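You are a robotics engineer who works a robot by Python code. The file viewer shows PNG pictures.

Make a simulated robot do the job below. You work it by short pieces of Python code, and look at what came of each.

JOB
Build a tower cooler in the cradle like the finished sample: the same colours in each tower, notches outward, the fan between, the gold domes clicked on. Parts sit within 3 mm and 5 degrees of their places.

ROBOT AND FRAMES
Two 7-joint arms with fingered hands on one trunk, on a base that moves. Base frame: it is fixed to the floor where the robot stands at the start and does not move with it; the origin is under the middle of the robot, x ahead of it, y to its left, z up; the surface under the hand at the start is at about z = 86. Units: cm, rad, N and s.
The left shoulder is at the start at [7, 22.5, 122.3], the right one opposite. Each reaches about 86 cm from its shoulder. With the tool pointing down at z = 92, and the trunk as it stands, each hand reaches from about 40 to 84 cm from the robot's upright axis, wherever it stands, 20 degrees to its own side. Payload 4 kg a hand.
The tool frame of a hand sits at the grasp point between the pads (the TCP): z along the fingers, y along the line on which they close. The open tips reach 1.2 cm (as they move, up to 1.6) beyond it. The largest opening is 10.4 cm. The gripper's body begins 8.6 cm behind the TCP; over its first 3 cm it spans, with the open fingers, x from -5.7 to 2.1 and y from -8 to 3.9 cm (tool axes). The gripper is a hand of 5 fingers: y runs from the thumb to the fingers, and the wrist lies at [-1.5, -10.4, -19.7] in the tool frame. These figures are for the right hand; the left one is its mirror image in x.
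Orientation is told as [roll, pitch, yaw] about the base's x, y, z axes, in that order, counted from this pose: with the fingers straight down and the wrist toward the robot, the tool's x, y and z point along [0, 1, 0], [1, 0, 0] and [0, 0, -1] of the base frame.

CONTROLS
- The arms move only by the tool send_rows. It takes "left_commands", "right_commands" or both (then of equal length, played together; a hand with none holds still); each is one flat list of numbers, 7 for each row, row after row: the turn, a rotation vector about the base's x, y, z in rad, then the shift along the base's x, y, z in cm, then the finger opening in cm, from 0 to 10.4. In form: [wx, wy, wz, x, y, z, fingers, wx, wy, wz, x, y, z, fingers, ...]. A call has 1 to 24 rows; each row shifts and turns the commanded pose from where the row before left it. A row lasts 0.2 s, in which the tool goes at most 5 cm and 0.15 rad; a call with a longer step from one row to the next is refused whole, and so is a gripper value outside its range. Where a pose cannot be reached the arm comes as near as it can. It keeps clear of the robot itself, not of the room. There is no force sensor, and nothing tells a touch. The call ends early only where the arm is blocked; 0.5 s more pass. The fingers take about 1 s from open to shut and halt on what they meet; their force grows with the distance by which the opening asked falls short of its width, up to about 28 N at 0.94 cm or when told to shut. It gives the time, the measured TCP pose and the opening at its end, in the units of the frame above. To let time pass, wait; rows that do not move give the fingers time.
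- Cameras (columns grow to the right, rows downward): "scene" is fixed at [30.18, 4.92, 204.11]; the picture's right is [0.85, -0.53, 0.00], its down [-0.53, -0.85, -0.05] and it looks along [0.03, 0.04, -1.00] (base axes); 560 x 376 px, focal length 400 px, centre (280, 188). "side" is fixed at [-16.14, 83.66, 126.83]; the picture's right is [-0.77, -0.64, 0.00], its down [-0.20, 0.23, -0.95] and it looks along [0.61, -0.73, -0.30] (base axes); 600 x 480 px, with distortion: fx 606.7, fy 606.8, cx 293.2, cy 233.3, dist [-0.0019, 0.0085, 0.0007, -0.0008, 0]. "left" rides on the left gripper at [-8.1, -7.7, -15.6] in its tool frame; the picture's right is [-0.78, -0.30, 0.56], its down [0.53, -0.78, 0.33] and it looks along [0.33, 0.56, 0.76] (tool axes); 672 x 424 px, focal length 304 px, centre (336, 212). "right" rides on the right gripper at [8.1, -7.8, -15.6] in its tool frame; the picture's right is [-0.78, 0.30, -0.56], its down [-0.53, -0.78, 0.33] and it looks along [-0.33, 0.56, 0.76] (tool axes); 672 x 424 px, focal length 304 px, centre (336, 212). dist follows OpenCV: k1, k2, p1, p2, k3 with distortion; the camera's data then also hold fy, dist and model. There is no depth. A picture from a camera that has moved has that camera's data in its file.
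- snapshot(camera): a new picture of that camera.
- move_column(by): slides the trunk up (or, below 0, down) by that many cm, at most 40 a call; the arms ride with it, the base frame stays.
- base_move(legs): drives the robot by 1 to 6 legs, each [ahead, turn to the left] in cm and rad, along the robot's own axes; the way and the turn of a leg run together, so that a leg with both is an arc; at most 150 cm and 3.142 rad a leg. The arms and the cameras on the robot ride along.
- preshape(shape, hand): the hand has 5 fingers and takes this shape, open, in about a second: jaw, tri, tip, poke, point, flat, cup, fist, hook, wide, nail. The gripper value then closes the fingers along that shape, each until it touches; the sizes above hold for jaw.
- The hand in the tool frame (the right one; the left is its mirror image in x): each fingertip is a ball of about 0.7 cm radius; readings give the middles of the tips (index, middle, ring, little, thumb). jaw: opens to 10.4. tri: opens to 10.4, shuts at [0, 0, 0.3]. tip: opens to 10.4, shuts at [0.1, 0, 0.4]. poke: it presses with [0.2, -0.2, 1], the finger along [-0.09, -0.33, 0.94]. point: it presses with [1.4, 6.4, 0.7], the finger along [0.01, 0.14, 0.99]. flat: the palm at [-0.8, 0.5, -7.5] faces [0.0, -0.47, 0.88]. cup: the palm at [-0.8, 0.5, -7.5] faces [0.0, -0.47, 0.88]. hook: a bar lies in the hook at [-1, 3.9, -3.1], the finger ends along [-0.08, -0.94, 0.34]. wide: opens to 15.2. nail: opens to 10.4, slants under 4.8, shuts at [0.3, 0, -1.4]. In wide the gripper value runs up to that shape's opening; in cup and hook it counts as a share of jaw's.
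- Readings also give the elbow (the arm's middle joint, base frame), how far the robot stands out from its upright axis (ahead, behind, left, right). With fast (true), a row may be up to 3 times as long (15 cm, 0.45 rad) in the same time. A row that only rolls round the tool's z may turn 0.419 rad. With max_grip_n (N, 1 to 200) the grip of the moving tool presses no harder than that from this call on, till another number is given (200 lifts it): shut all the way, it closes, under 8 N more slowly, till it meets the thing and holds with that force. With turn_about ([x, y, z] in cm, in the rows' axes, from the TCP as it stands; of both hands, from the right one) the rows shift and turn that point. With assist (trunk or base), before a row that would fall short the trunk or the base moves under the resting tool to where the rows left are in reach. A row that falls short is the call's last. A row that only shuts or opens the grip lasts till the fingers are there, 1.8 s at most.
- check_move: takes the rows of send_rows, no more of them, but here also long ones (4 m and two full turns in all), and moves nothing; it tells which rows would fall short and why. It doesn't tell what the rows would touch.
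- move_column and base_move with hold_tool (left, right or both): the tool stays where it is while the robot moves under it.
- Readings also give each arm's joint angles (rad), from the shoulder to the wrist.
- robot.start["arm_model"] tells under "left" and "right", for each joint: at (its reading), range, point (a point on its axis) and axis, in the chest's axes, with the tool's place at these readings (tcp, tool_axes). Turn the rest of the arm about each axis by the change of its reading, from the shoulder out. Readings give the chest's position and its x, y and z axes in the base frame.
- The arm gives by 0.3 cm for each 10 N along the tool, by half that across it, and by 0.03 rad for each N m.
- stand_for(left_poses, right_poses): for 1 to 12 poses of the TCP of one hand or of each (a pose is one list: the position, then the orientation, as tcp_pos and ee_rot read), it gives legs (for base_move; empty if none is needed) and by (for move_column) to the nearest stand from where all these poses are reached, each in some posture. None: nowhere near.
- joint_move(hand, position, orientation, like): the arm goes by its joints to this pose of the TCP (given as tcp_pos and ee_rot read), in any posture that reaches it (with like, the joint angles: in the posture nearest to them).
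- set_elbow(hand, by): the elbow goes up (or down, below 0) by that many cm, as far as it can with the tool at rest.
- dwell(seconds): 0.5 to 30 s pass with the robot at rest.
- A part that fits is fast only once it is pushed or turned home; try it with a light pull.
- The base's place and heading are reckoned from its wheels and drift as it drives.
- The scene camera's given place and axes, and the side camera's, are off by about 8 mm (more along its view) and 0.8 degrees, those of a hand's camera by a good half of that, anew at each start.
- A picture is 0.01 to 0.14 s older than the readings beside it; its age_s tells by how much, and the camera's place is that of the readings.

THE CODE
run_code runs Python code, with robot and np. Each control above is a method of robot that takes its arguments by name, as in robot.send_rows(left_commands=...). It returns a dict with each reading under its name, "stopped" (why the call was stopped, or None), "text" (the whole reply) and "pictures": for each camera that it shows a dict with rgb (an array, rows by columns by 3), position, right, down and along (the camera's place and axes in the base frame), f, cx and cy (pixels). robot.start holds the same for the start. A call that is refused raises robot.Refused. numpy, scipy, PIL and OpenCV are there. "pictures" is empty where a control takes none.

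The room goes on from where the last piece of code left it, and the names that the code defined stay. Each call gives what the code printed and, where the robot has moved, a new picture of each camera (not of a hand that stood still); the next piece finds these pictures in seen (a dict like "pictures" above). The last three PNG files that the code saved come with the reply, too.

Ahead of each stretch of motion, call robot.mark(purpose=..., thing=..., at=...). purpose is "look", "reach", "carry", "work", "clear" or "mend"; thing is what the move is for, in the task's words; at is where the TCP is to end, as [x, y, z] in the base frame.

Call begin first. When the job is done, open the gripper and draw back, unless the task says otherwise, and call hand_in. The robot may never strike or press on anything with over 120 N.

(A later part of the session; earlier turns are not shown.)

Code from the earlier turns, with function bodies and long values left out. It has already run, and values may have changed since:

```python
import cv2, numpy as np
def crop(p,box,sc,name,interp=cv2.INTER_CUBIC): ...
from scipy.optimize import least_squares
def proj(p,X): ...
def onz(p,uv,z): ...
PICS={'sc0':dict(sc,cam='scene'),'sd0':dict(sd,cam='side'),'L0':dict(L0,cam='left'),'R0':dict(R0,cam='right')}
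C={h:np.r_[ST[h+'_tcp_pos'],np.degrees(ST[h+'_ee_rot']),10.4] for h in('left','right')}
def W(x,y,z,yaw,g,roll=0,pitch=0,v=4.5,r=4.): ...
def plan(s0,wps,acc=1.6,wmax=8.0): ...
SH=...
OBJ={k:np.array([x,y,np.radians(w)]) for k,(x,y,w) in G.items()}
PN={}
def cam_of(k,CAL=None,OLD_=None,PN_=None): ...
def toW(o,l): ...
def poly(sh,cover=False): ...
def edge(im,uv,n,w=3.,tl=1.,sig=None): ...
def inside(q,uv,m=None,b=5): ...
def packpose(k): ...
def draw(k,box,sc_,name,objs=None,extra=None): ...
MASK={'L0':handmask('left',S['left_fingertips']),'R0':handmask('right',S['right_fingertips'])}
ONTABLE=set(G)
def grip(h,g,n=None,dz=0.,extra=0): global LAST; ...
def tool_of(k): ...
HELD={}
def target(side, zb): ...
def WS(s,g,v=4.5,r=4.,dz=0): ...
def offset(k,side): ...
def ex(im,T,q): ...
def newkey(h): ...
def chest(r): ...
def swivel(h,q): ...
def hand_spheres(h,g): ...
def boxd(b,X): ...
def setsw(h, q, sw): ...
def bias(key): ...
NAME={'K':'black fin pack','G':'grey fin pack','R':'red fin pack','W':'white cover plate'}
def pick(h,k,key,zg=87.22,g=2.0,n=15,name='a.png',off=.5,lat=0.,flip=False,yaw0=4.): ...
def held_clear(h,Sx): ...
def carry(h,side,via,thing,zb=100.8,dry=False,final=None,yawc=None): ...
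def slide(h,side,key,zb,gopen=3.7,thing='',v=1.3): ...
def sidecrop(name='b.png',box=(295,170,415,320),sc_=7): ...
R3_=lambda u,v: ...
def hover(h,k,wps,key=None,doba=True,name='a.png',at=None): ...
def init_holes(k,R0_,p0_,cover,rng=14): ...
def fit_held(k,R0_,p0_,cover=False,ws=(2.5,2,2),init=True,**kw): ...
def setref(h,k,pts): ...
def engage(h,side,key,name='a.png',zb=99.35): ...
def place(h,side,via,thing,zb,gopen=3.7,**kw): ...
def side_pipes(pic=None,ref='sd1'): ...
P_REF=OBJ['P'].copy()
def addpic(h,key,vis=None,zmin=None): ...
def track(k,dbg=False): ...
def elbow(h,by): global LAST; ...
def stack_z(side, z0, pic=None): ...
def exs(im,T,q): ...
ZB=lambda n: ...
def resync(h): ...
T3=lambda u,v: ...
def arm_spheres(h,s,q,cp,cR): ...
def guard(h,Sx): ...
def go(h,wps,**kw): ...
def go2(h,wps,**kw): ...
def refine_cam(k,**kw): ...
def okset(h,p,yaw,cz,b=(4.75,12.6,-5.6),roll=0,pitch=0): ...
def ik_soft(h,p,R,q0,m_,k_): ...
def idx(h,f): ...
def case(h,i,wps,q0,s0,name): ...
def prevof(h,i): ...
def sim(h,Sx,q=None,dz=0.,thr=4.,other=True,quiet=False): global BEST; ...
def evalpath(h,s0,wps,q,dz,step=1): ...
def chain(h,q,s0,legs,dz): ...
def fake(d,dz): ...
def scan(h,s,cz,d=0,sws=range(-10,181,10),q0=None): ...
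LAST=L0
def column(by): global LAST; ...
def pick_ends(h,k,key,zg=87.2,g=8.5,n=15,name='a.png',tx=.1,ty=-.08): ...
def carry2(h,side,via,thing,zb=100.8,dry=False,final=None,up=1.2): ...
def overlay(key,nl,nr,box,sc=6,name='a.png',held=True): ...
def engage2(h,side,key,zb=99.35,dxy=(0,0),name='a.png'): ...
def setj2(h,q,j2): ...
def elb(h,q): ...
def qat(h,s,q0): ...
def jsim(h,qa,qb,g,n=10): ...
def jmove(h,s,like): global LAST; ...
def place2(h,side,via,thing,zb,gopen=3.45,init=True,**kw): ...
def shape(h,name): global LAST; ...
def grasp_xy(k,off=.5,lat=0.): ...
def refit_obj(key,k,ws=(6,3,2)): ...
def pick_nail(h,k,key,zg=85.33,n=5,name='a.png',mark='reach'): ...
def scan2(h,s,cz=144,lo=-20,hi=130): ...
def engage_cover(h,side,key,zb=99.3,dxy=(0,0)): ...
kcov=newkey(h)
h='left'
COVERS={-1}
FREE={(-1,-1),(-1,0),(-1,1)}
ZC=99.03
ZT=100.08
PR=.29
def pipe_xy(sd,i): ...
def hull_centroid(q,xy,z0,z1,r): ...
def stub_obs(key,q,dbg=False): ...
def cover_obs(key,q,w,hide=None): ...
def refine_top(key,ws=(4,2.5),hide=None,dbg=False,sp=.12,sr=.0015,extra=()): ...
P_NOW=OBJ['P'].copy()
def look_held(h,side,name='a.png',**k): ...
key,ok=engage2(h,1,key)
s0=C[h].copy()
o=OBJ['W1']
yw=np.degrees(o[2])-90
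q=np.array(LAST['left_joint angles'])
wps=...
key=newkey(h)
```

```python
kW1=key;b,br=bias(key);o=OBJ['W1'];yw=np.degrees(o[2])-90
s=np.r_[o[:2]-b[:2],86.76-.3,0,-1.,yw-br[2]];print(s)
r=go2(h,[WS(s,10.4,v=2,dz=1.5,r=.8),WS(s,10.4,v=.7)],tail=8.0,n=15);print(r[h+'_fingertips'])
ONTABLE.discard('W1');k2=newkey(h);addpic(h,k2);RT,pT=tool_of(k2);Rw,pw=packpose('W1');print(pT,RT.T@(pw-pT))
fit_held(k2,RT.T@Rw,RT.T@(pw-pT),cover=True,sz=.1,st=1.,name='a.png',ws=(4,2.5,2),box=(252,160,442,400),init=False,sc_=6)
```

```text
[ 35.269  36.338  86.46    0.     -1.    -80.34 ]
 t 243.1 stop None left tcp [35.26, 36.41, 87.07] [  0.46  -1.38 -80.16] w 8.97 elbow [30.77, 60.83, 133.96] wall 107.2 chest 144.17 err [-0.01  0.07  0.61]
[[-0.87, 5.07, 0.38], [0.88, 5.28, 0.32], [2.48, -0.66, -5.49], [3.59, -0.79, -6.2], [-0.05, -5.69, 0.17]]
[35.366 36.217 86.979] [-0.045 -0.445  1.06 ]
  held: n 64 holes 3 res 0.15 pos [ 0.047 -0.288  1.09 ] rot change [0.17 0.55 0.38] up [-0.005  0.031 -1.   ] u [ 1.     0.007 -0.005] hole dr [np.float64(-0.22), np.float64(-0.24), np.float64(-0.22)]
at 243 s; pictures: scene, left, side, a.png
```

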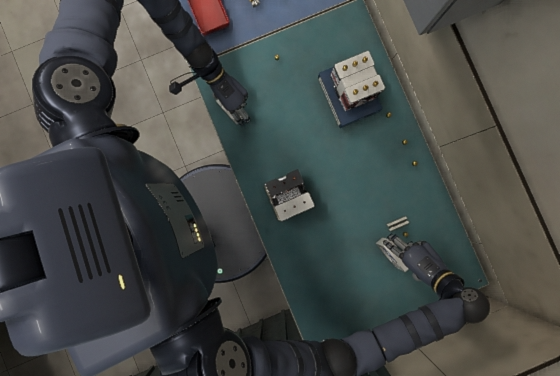

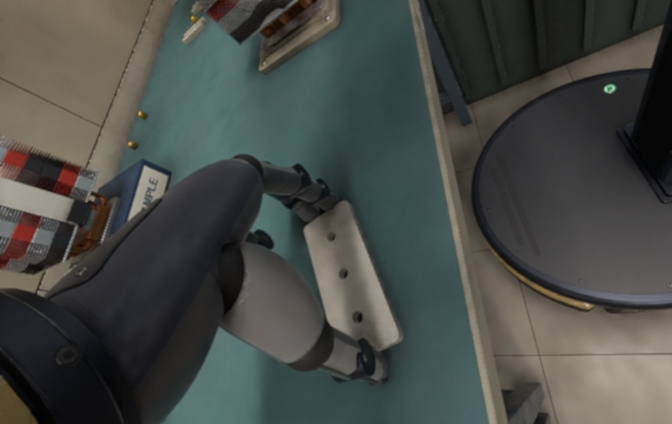

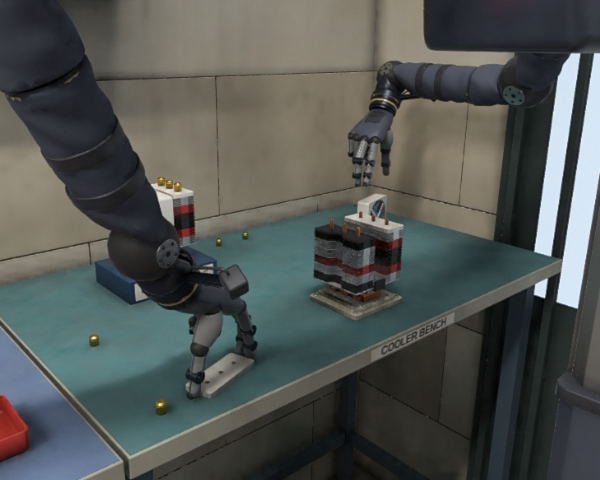

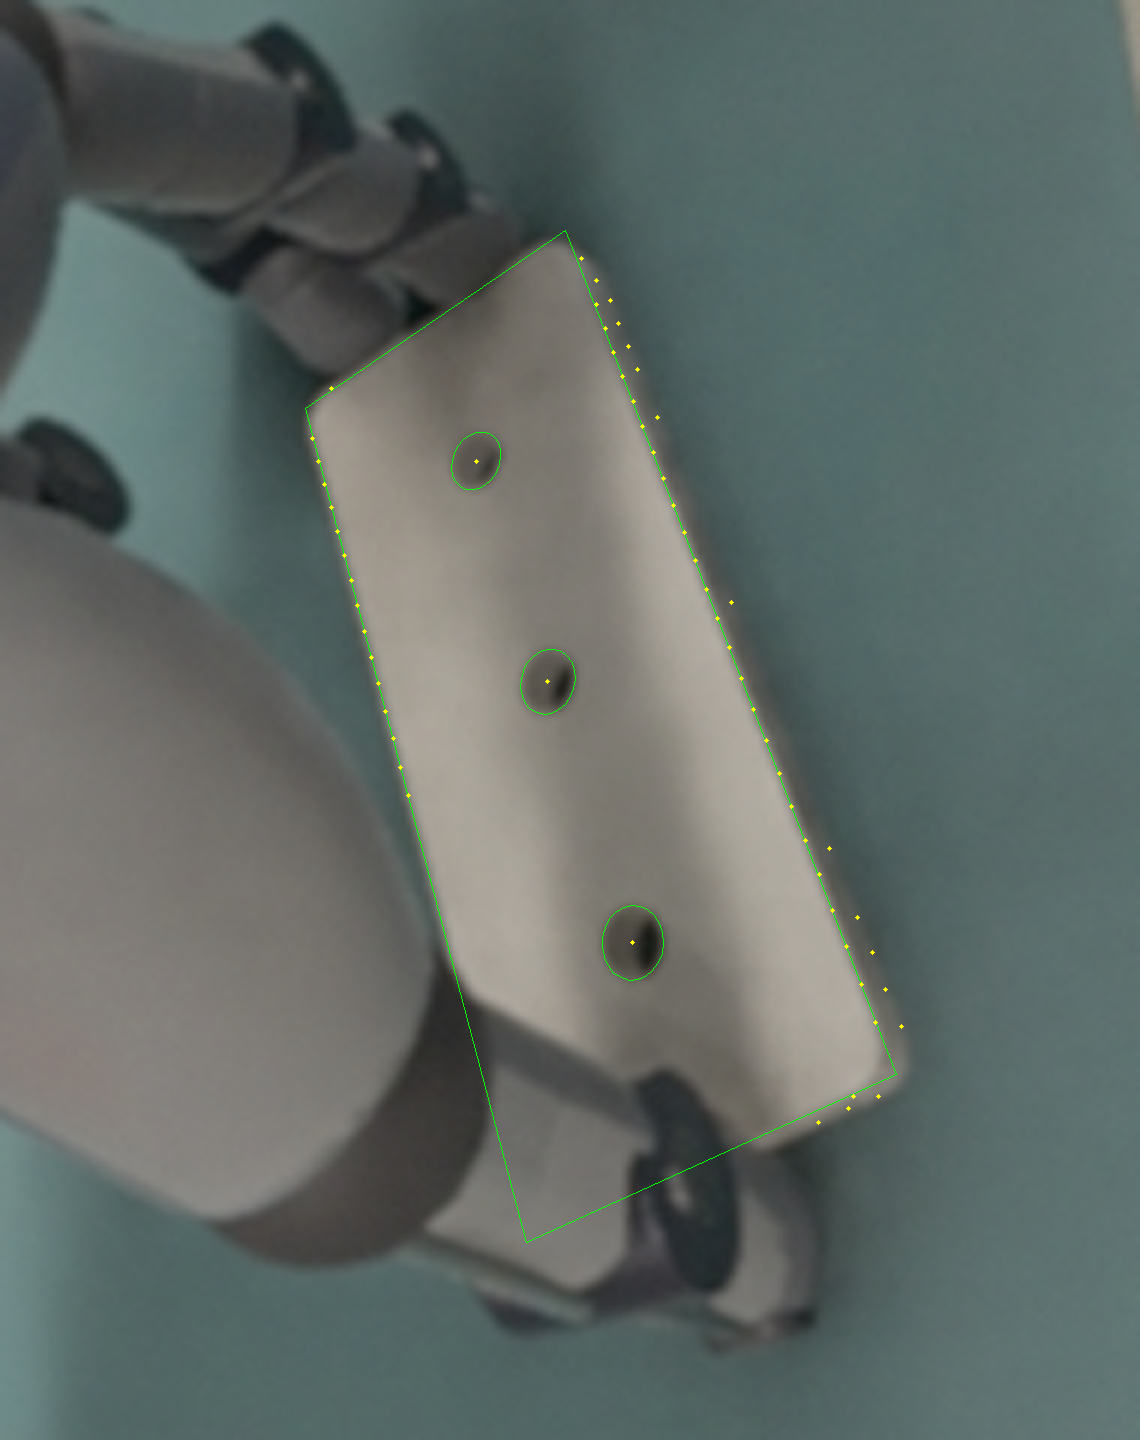

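```python
s0=C[h].copy();g=s0[6];H0=HELD[h]
robot.mark(purpose='carry',thing=NAME['W'],at=[36.1,8.8,99.6])
w1=[W(s0[0],s0[1],87.7,s0[5],g,pitch=-1,v=.6,r=.4),W(36,30,88,-65,g,pitch=-1)]
go(h,w1,max_grip_n=7);print(LAST['left_fingertips'])
k3=newkey(h);addpic(h,k3);fit_held(k3,*H0,sz=.3,st=3,name='a.png',ws=(4,2.5,2),box=(252,160,442,400),init=False,sc_=6)
```

```text
t 244.8 stop None left tcp [36.1, 29.99, 88.16] [  0.23  -0.92 -64.97] w 8.42 elbow [23.09, 61.46, 128.05] wall 106.6 chest 144.22 err [ 0.1  -0.01  0.16]
[[-0.78, 4.31, 0.5], [0.87, 5.14, 0.44], [2.49, -0.5, -6.47], [3.76, -0.61, -7.0], [0.02, -4.86, 0.33]]
  held: n 48 holes 2 res 0.15 pos [ 0.124 -0.206  1.403] rot change [3.46 0.35 0.26] up [-0.012  0.091 -0.996] u [ 1.     0.012 -0.011] hole dr [np.float64(-0.21), np.float64(-0.72)]
at 245 s; pictures: scene, left, side, a.png
```

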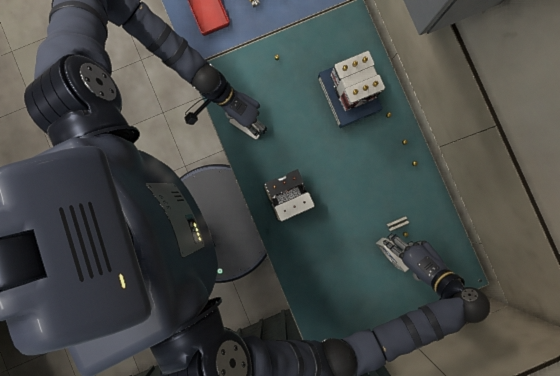

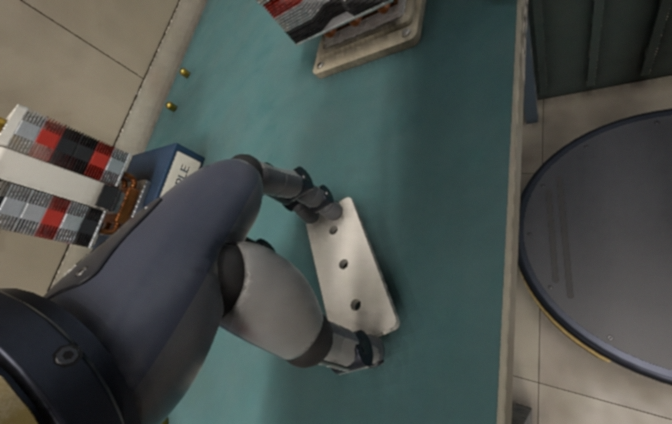

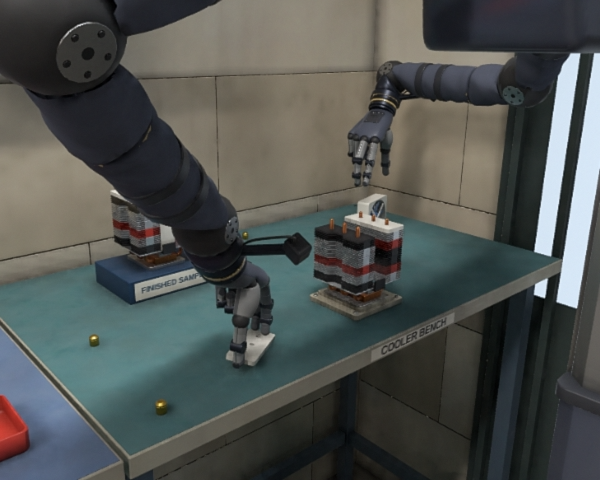

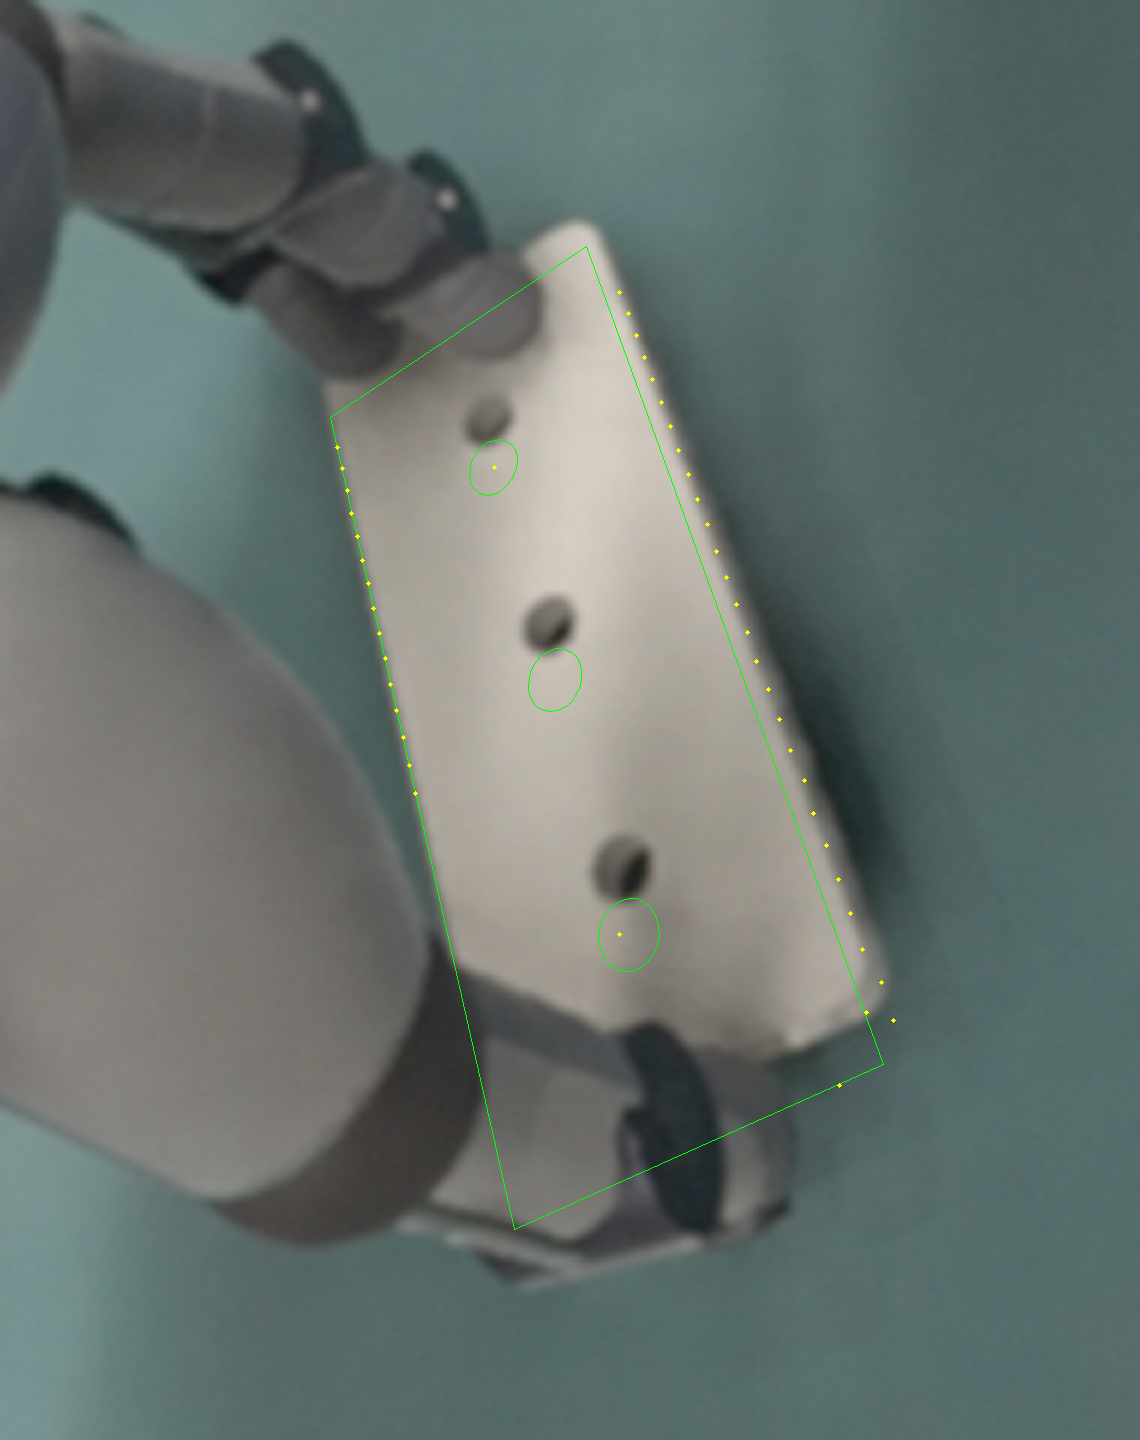

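```python
s0=C[h].copy();robot.mark(purpose='mend',thing=NAME['W'],at=[36.,29.5,86.8])
s=s0.copy();s[2]-=.3;s[4]=0
go2(h,[WS(s,g,v=.5)],tail=10.4,acc=.6);print(LAST['left_fingertips'])
key=newkey(h);addpic(h,key);q=cam_of(key)
RT,pT=tool_of(key);c=pT+RT@[0,.5,0];OBJ['W1']=np.array([c[0],c[1],np.radians(-65+90)]);ONTABLE.add('W1')
Rw,pw=packpose('W1');Rh,ph=init_holes(key,RT.T@Rw,RT.T@(pw-pT),True);R_,p_=RT@Rh,pT+RT@ph;OBJ['W1']=np.array([p_[0],p_[1],np.arctan2(R_[1,0],R_[0,0])])
refit_obj(key,'W1',ws=(4,2.5,2));draw(key,(252,160,442,400),6,'a.png',objs=['W1']);print(bias(key),pT)
```

```text
t 250.3 stop None left tcp [36.01, 30.14, 87.99] [  0.4   -0.29 -65.03] w 9.78 elbow [23.1, 61.69, 127.78] wall 106.9 chest 144.22 err [0.01 0.14 0.29]
[[-0.82, 5.83, 0.3], [0.79, 5.88, 0.44], [2.57, -0.65, -5.62], [3.54, -0.78, -6.06], [-0.03, -5.9, 0.22]]
   W1 [36.372 29.578  0.426] 24.39 29 res 0.32
(array([0.14 , 0.005, 0.193]), array([-0.106, -0.41 , -0.195])) [36.14  30.005 87.893]
at 251 s; pictures: scene, left, side, a.png
```

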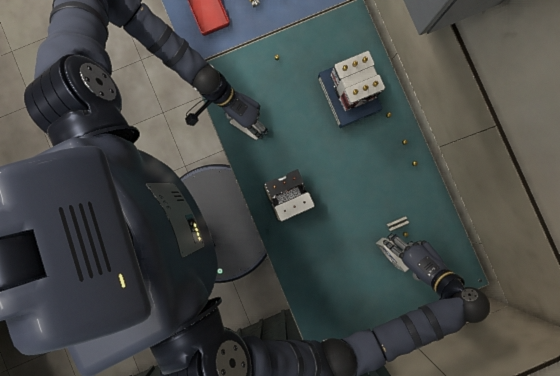

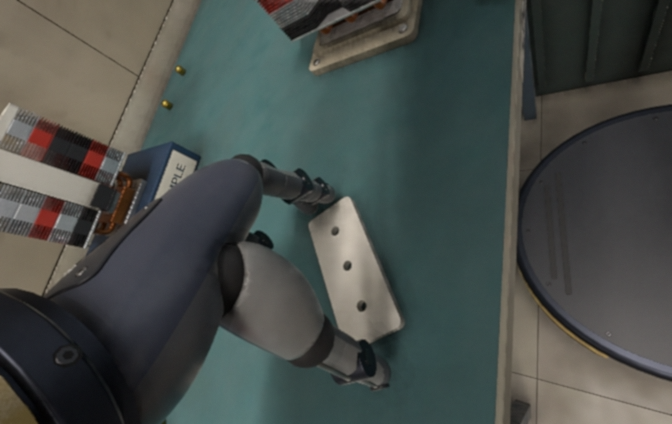

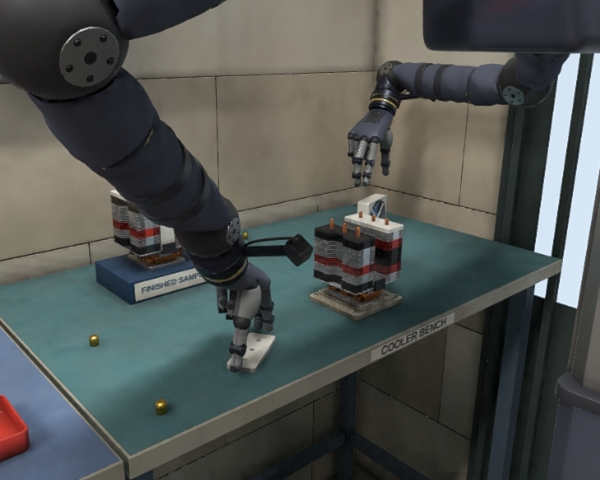

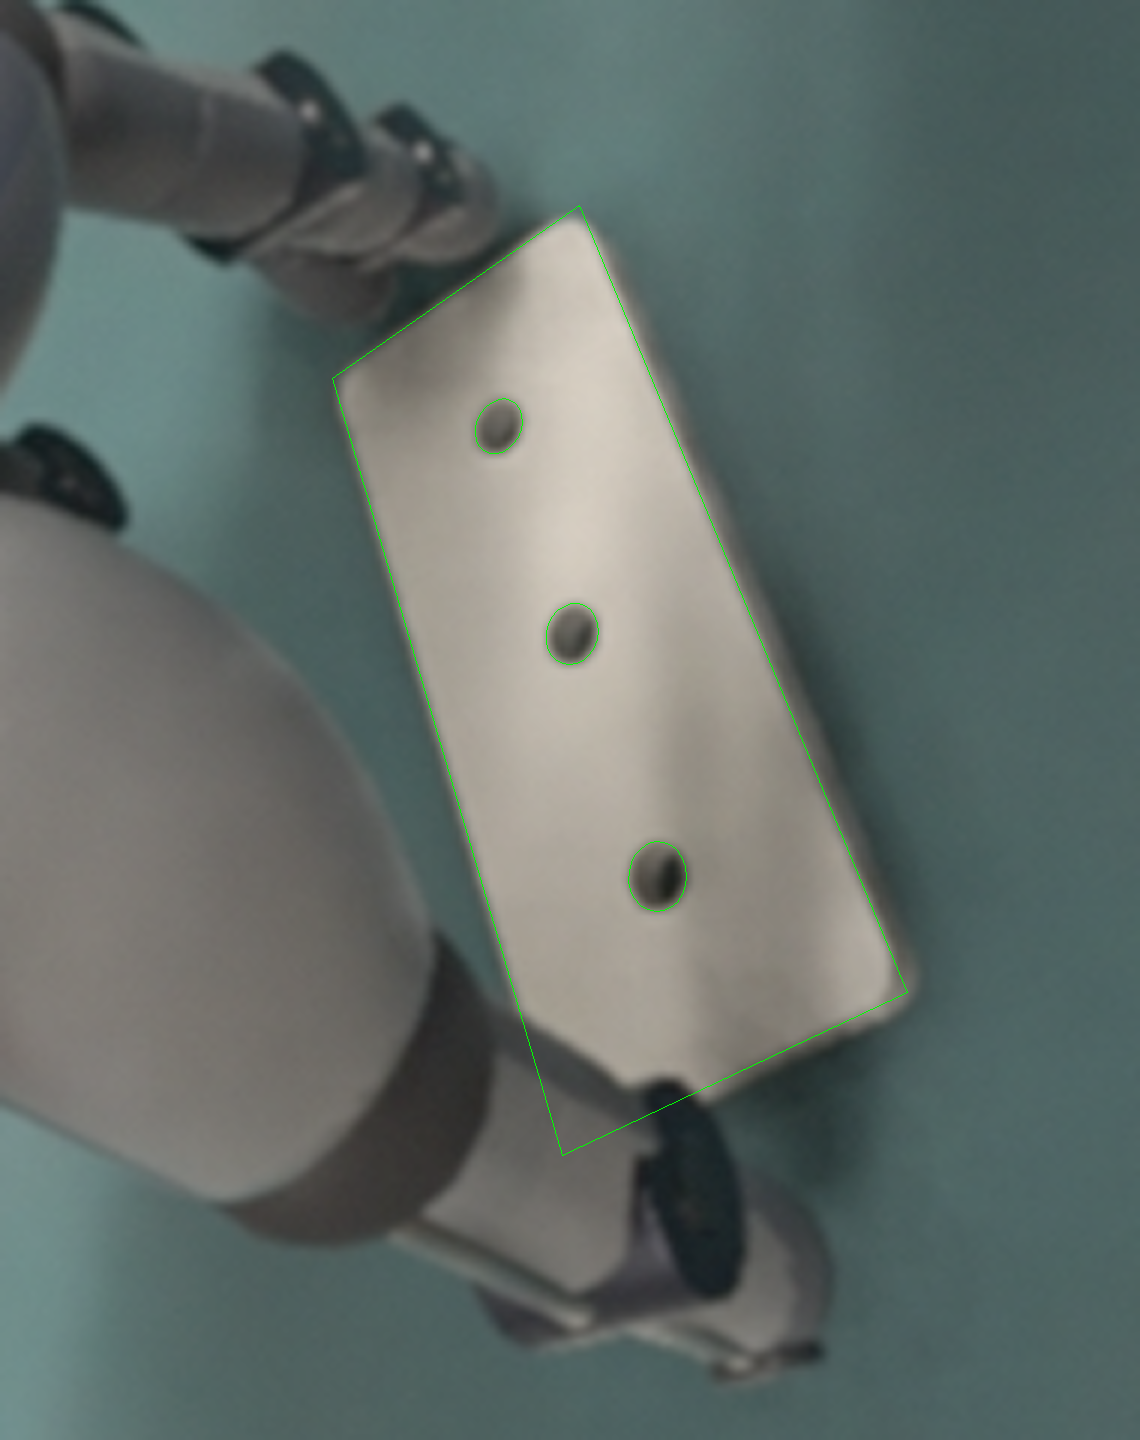

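```python
b,br=bias(key);o=OBJ['W1'];yw=np.degrees(o[2])-90
s=np.r_[o[:2]-b[:2],86.25,0,.2,yw-br[2]];print(s)
r=go2(h,[WS(s,10.4,v=.7,dz=1.3,r=.15),WS(s,10.4,v=.6)],tail=7.6,n=15,acc=.7);print(r[h+'_fingertips'])
ONTABLE.discard('W1');k2=newkey(h);addpic(h,k2);RT,pT=tool_of(k2);Rw,pw=packpose('W1');print(pT,RT.T@(pw-pT))
fit_held(k2,RT.T@Rw,RT.T@(pw-pT),cover=True,sz=.1,st=1.,name='a.png',ws=(4,2.5,2),box=(252,160,442,400),init=False,sc_=6)
def depth(h):
    Rh,ph=HELD[h][:2];t=np.array(LAST[h+'_fingertips'])[[0,1,4]];l=(t-ph)@Rh;print('  tips over top',(l[:,2]-SH['cth']).round(2),'off edge',(np.abs(l[:,1])-SH['chl']).round(2))
depth(h)
```

```text
[ 36.233  29.573  86.25    0.      0.2   -65.414]
 t 254.7 stop None left tcp [36.58, 29.51, 87.0] [  0.34  -0.86 -65.6 ] w 9.07 elbow [23.8, 60.74, 127.15] wall 106.0 chest 144.11 err [ 0.35 -0.06  0.75]
[[-0.84, 5.43, 0.4], [0.79, 5.79, 0.27], [2.57, -0.65, -5.62], [3.54, -0.78, -6.06], [0.01, -5.28, 0.13]]
[36.423 29.489 87.044] [-0.016 -0.12   1.135]
  held: n 71 holes 3 res 0.12 pos [-0.114  0.031  1.102] rot change [-0.21  0.54  0.84] up [-0.004  0.012 -1.   ] u [ 1.     0.014 -0.004] hole dr [np.float64(-0.31), np.float64(-0.3), np.float64(-0.21)]
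  tips over top [0.22 0.34 0.35] off edge [0.58 0.92 0.51]
at 255 s; pictures: scene, left, side, a.png
```

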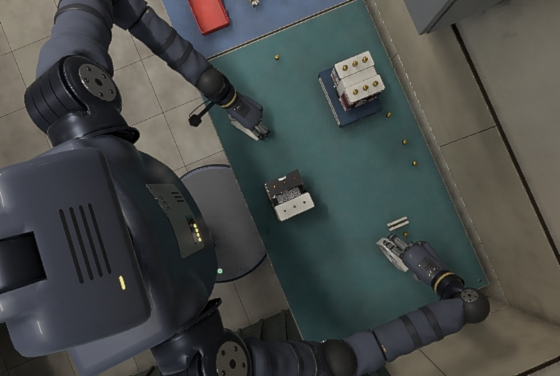

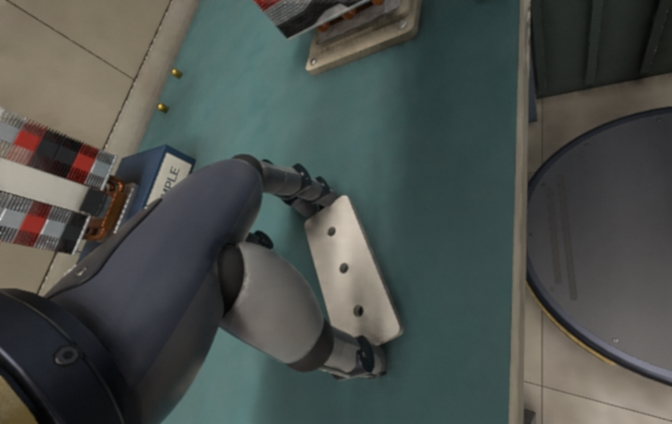

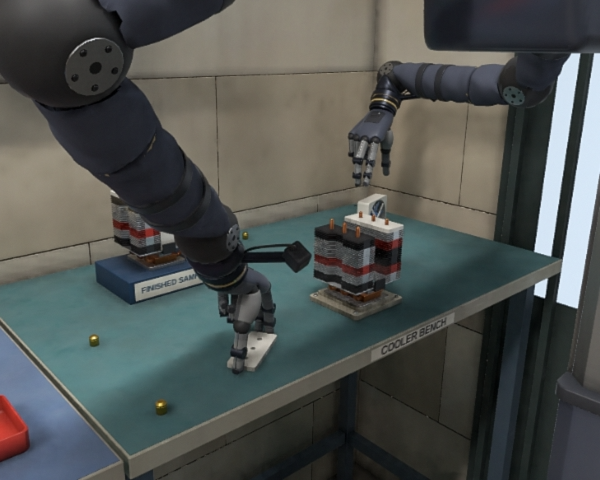

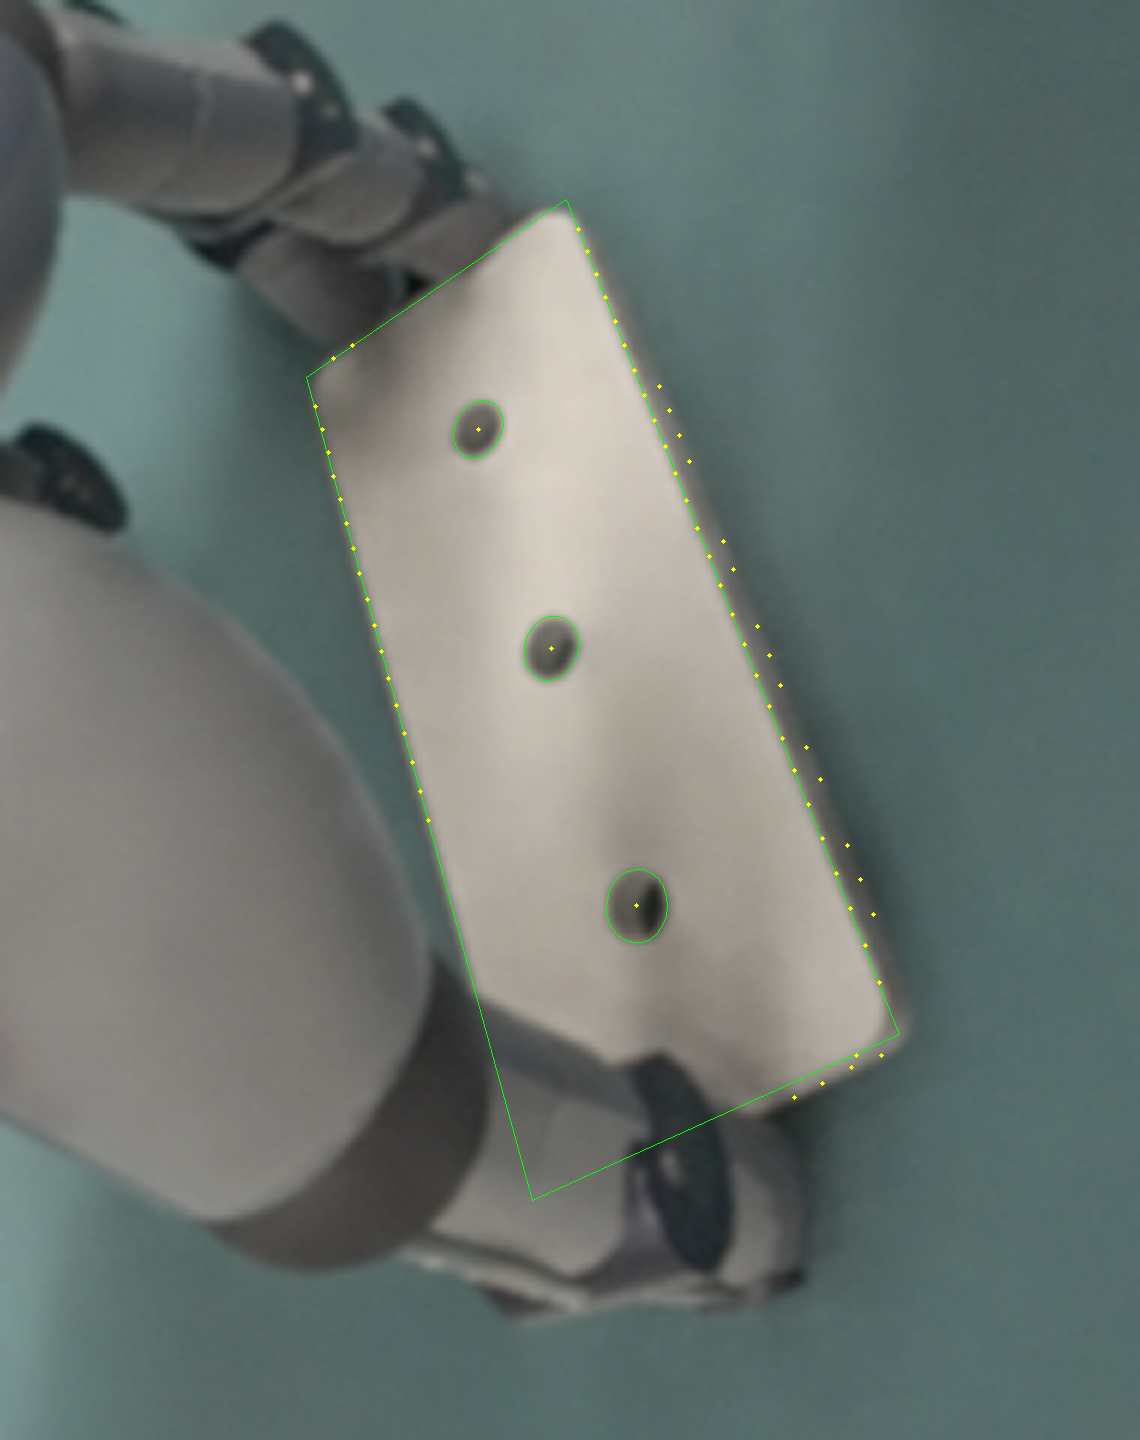

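```python
r=grip(h,6.0,n=24,dz=.12)
k2=newkey(h);addpic(h,k2);fit_held(k2,*HELD[h],sz=.1,st=1.,name='a.png',ws=(4,2.5,2),box=(252,160,442,400),init=False,sc_=6);depth(h)
crop(PICS[k2],(285,175,365,235),16,'b.png')
```

```text
t 255.6 stop None left tcp [36.58, 29.52, 87.2] [  0.29  -0.69 -65.72] w 9.16 elbow [23.8, 60.74, 127.15] wall 106.0 chest 144.1 err [ 0.35 -0.05  0.83]
  tips [[-0.82, 5.39, 0.41], [0.92, 5.38, 0.4], [2.49, -0.58, -6.37], [3.64, -0.68, -6.96], [0.04, -5.01, 0.35]]
  held: n 68 holes 3 res 0.10 pos [-0.084  0.173  1.186] rot change [ 0.39 -0.08  0.  ] up [-0.002  0.019 -1.   ] u [ 1.     0.014 -0.002] hole dr [np.float64(-0.21), np.float64(-0.33), np.float64(-0.26)]
  tips over top [0.32 0.33 0.18] off edge [0.39 0.36 0.38]
at 256 s; pictures: scene, side, a.png, b.png
```

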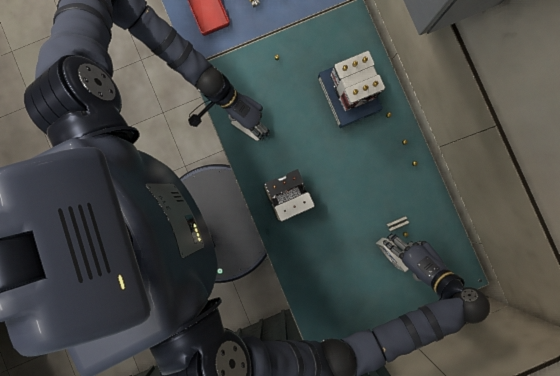

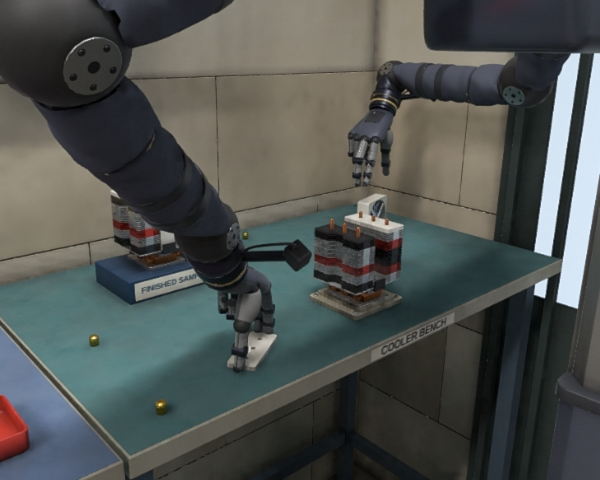

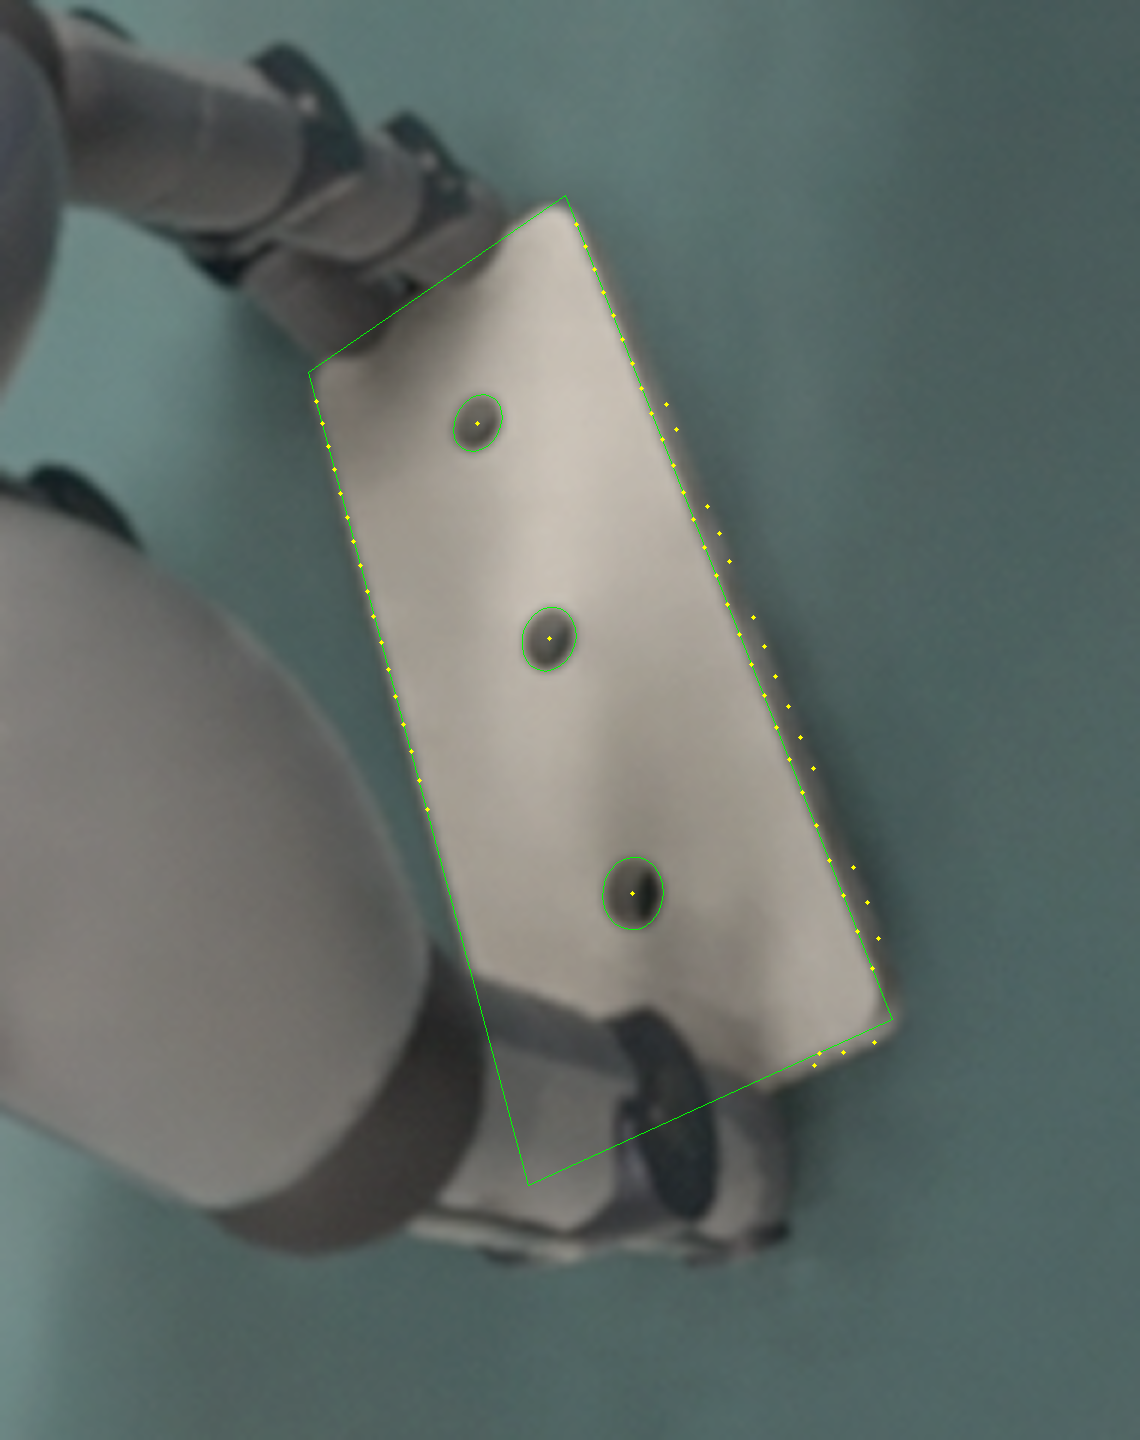

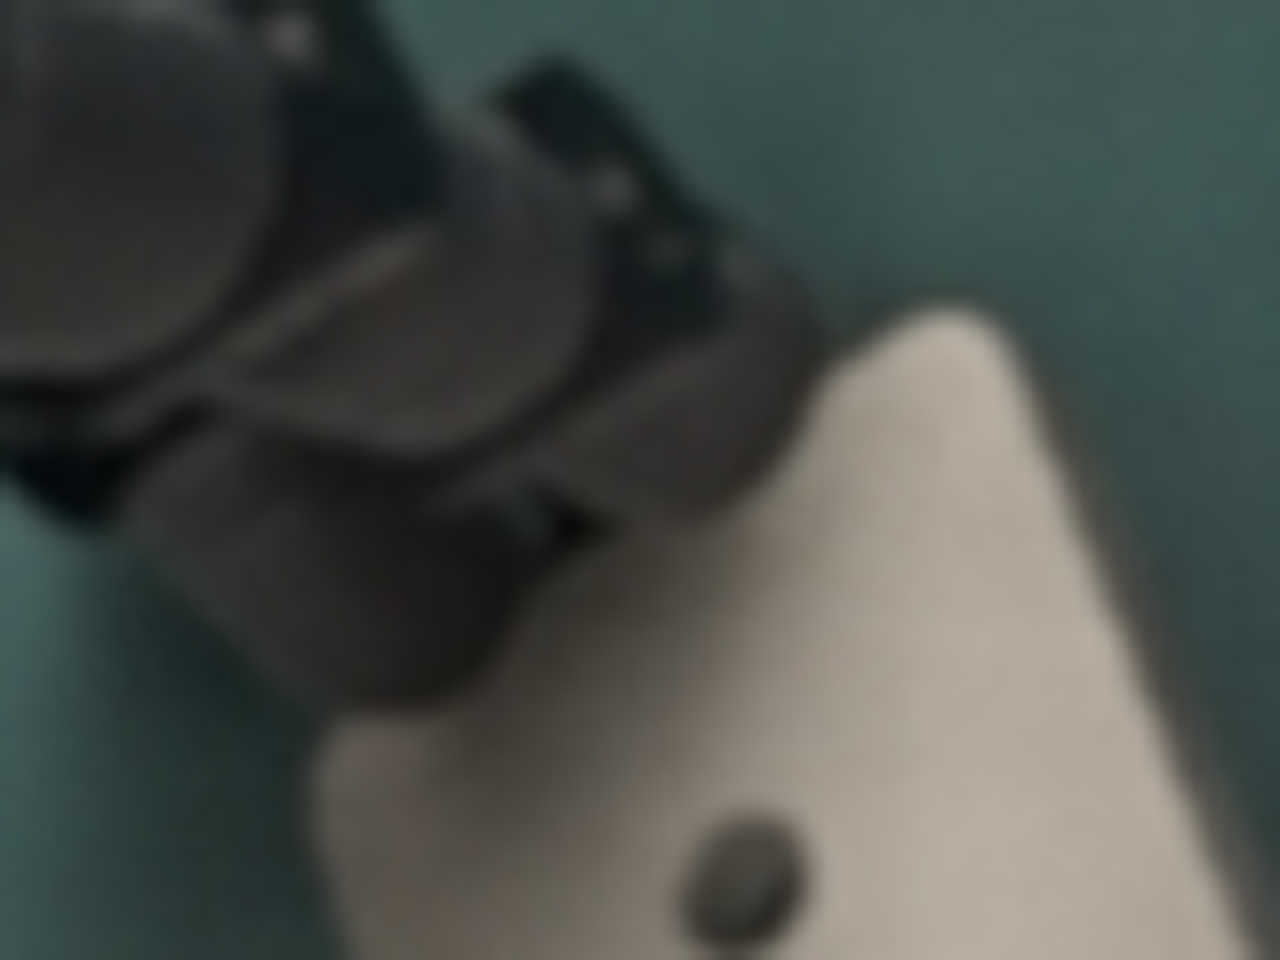

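```python
robot.mark(purpose='carry',thing=NAME['W'],at=[36.1,8.8,99.6])
s0=C[h].copy();g=s0[6];s=s0.copy();s[2]=87.6
go(h,[WS(s,g,v=.5)],acc=.5,max_grip_n=16)
k3=newkey(h);addpic(h,k3);fit_held(k3,*HELD[h],sz=.3,st=3,name='a.png',ws=(4,2.5,2),box=(252,160,442,400),init=False,sc_=6);depth(h)
if HELD[h][1][2]<1.35:
    w1=[W(37,23,88,-40,g)];go(h,w1,max_grip_n=7)
    k3=newkey(h);addpic(h,k3);fit_held(k3,*HELD[h],sz=.3,st=3,name='b.png',ws=(4,2.5,2),box=(252,160,442,400),init=False,sc_=6);depth(h)
```

```text
t 256.7 stop None left tcp [36.14, 29.71, 87.93] [  0.06   0.23 -65.49] w 7.79 elbow [23.47, 61.4, 127.77] wall 106.6 chest 144.11 err [-0.09  0.14  0.33]
  held: n 58 holes 1 res 0.22 pos [0.033 0.306 1.979] rot change [-0.82 -6.02 -0.63] up [ 0.103  0.004 -0.995] u [0.995 0.003 0.103] hole dr [np.float64(-0.12)]
  tips over top [0.78 1.13 0.84] off edge [-0.94 -0.61 -1.4 ]
at 257 s; pictures: scene, left, side, a.png
```

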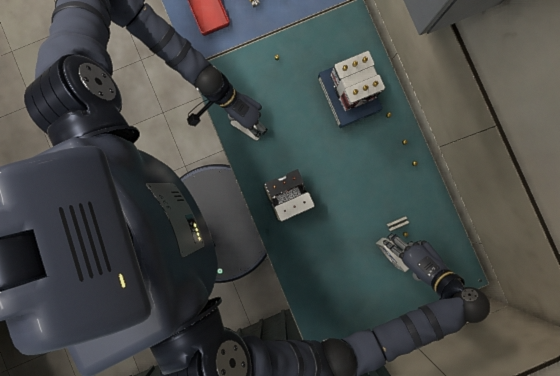

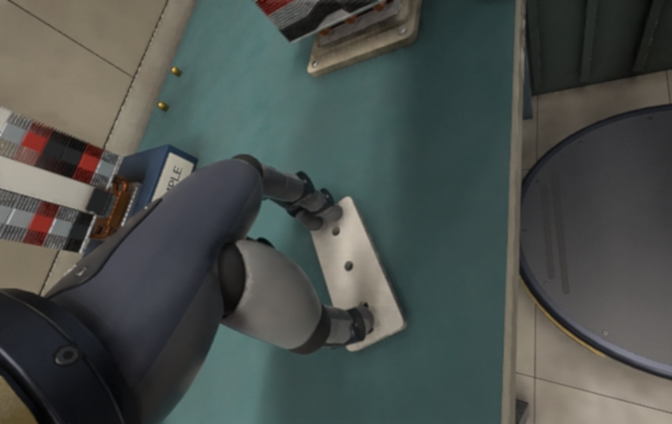

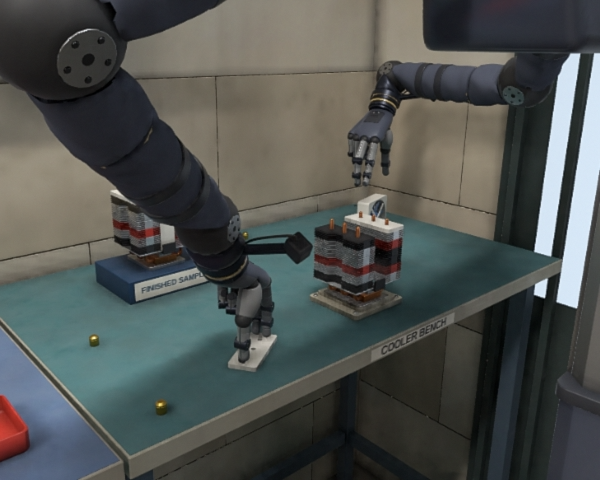

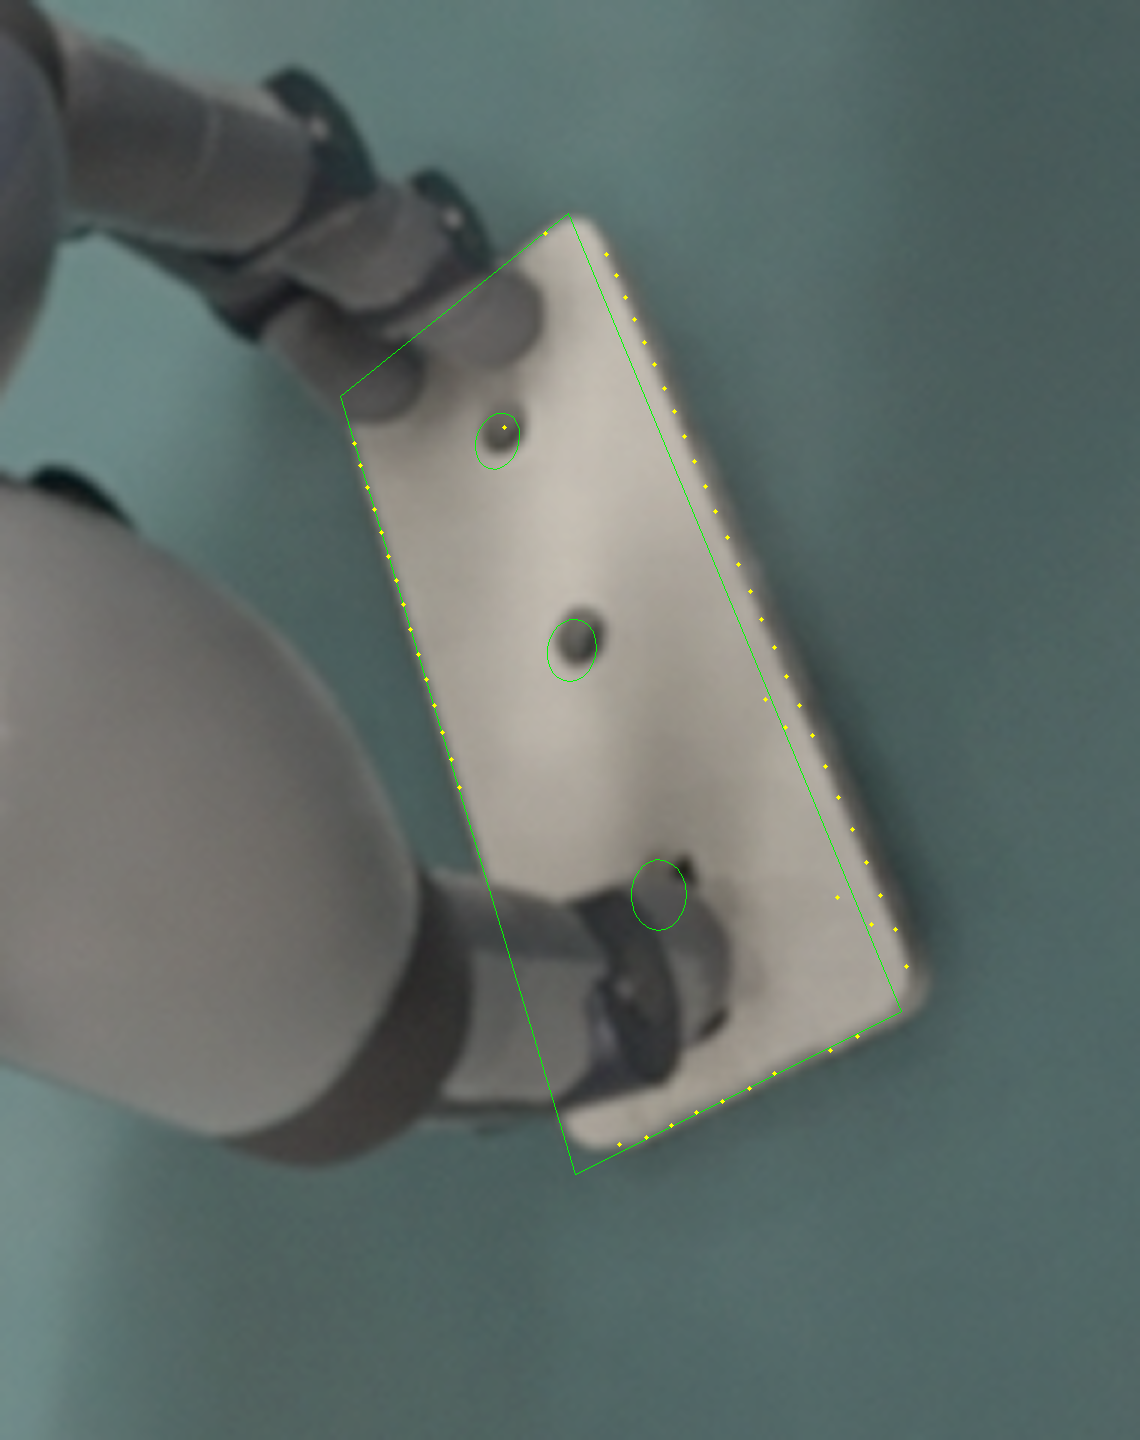

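```python
key=k3;RT,pT=tool_of(key);ONTABLE.add('W1');refit_obj(key,'W1',ws=(5,3,2));b,br=bias(key);print(b,br)
s0=C[h].copy();q=np.array(LAST['left_joint angles']);o=OBJ['W1'];yw=np.degrees(o[2])-90
ex_=np.array([np.cos(np.radians(-9.58)),np.sin(np.radians(-9.58))]);E0=np.array([22.272+.169*28,28.]);cE=E0+1.0*ex_;pG=cE-2.8*ex_;print(cE,pG)
legs=[('grip',[W(o[0],o[1],86.7,yw,9)]),('drag',[W(*cE,86.8,-9.58,9,v=2.5)]),('turn',[W(*cE,88.6,-9.58,10,r=1.2),W(*pG,88.8,-99.58,5.2,r=1),W(*pG,86.5,-99.58,5.2)]),
 ('carry',[W(*pG,90,-99.58,4),W(31,17,102,-99.58,4),W(33.3,9.3,102.5,-99.58,4),W(33.3,9.3,99.3,-99.58,4)])]
chain(h,q,s0,legs,0)
# the edge as the left camera sees it here
qg=cam_of(key);im=qg['rgb'].astype(float);pts=[]
for y in np.arange(12,36,1.5):
    X=np.array([22.272+.169*y,y,SH['zt']]);uv=proj(qg,X)[0]
    if not inside(qg,uv,None,6):continue
    n=proj(qg,X-np.r_[ex_*.1,0])[0]-uv;t=proj(qg,X+[.0169,.1,0])[0]-uv;n2=np.array([t[1],-t[0]]);n2/=np.linalg.norm(n2);n2*=np.sign(n2@n);o_=edge(im,uv,n2,4,2.)
    if o_: pts.append((y,round(float((onz(qg,uv+o_[0]*n2,SH['zt'])-X)[:2]@ex_),2)))
print(pts)
```

```text
W1 [36.4   29.302  0.426] 24.38 21 res 0.24
[0.053 0.116 0.293] [ 0.072 -0.132 -0.183]
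[27.99  27.834] [25.229 28.3  ]
   grip 3 {'wall': 67.67, 'torso': 22.38, 'j4': 0.68, 'j6': 1.73, 'j2': 1.03, 'obs': 12.6, 'err': 0.0, 'jo': 1.09} sw 105
   drag 14 {'wall': 60.02, 'torso': 13.72, 'j4': 0.51, 'j6': 1.28, 'j2': 0.52, 'obs': 12.6, 'err': 0.0, 'jo': 0.49} sw 8
   turn 15 {'wall': 60.03, 'torso': 13.29, 'j4': 0.44, 'j6': 1.25, 'j2': 0.53, 'obs': 12.4, 'err': 0.0, 'jo': 0.48} sw 125
   carry 11 {'wall': 47.67, 'torso': 8.65, 'j4': 0.28, 'j6': 1.27, 'j2': 0.6, 'obs': 12.41, 'err': 0.0, 'jo': 0.51} sw 81
[(np.float64(13.5), 0.0), (np.float64(15.0), 0.01), (np.float64(16.5), 0.01), (np.float64(18.0), 0.0), (np.float64(19.5), 0.01), (np.float64(21.0), 0.01), (np.float64(22.5), 0.02), (np.float64(24.0), 0.0), (np.float64(25.5), 0.01), (np.float64(27.0), -0.0), (np.float64(28.5), -0.01), (np.float64(30.0), -0.01), (np.float64(31.5), -0.01), (np.float64(33.0), -0.01), (np.float64(34.5), 0.0)]
at 257 s; pictures: none, as the robot has not moved
```

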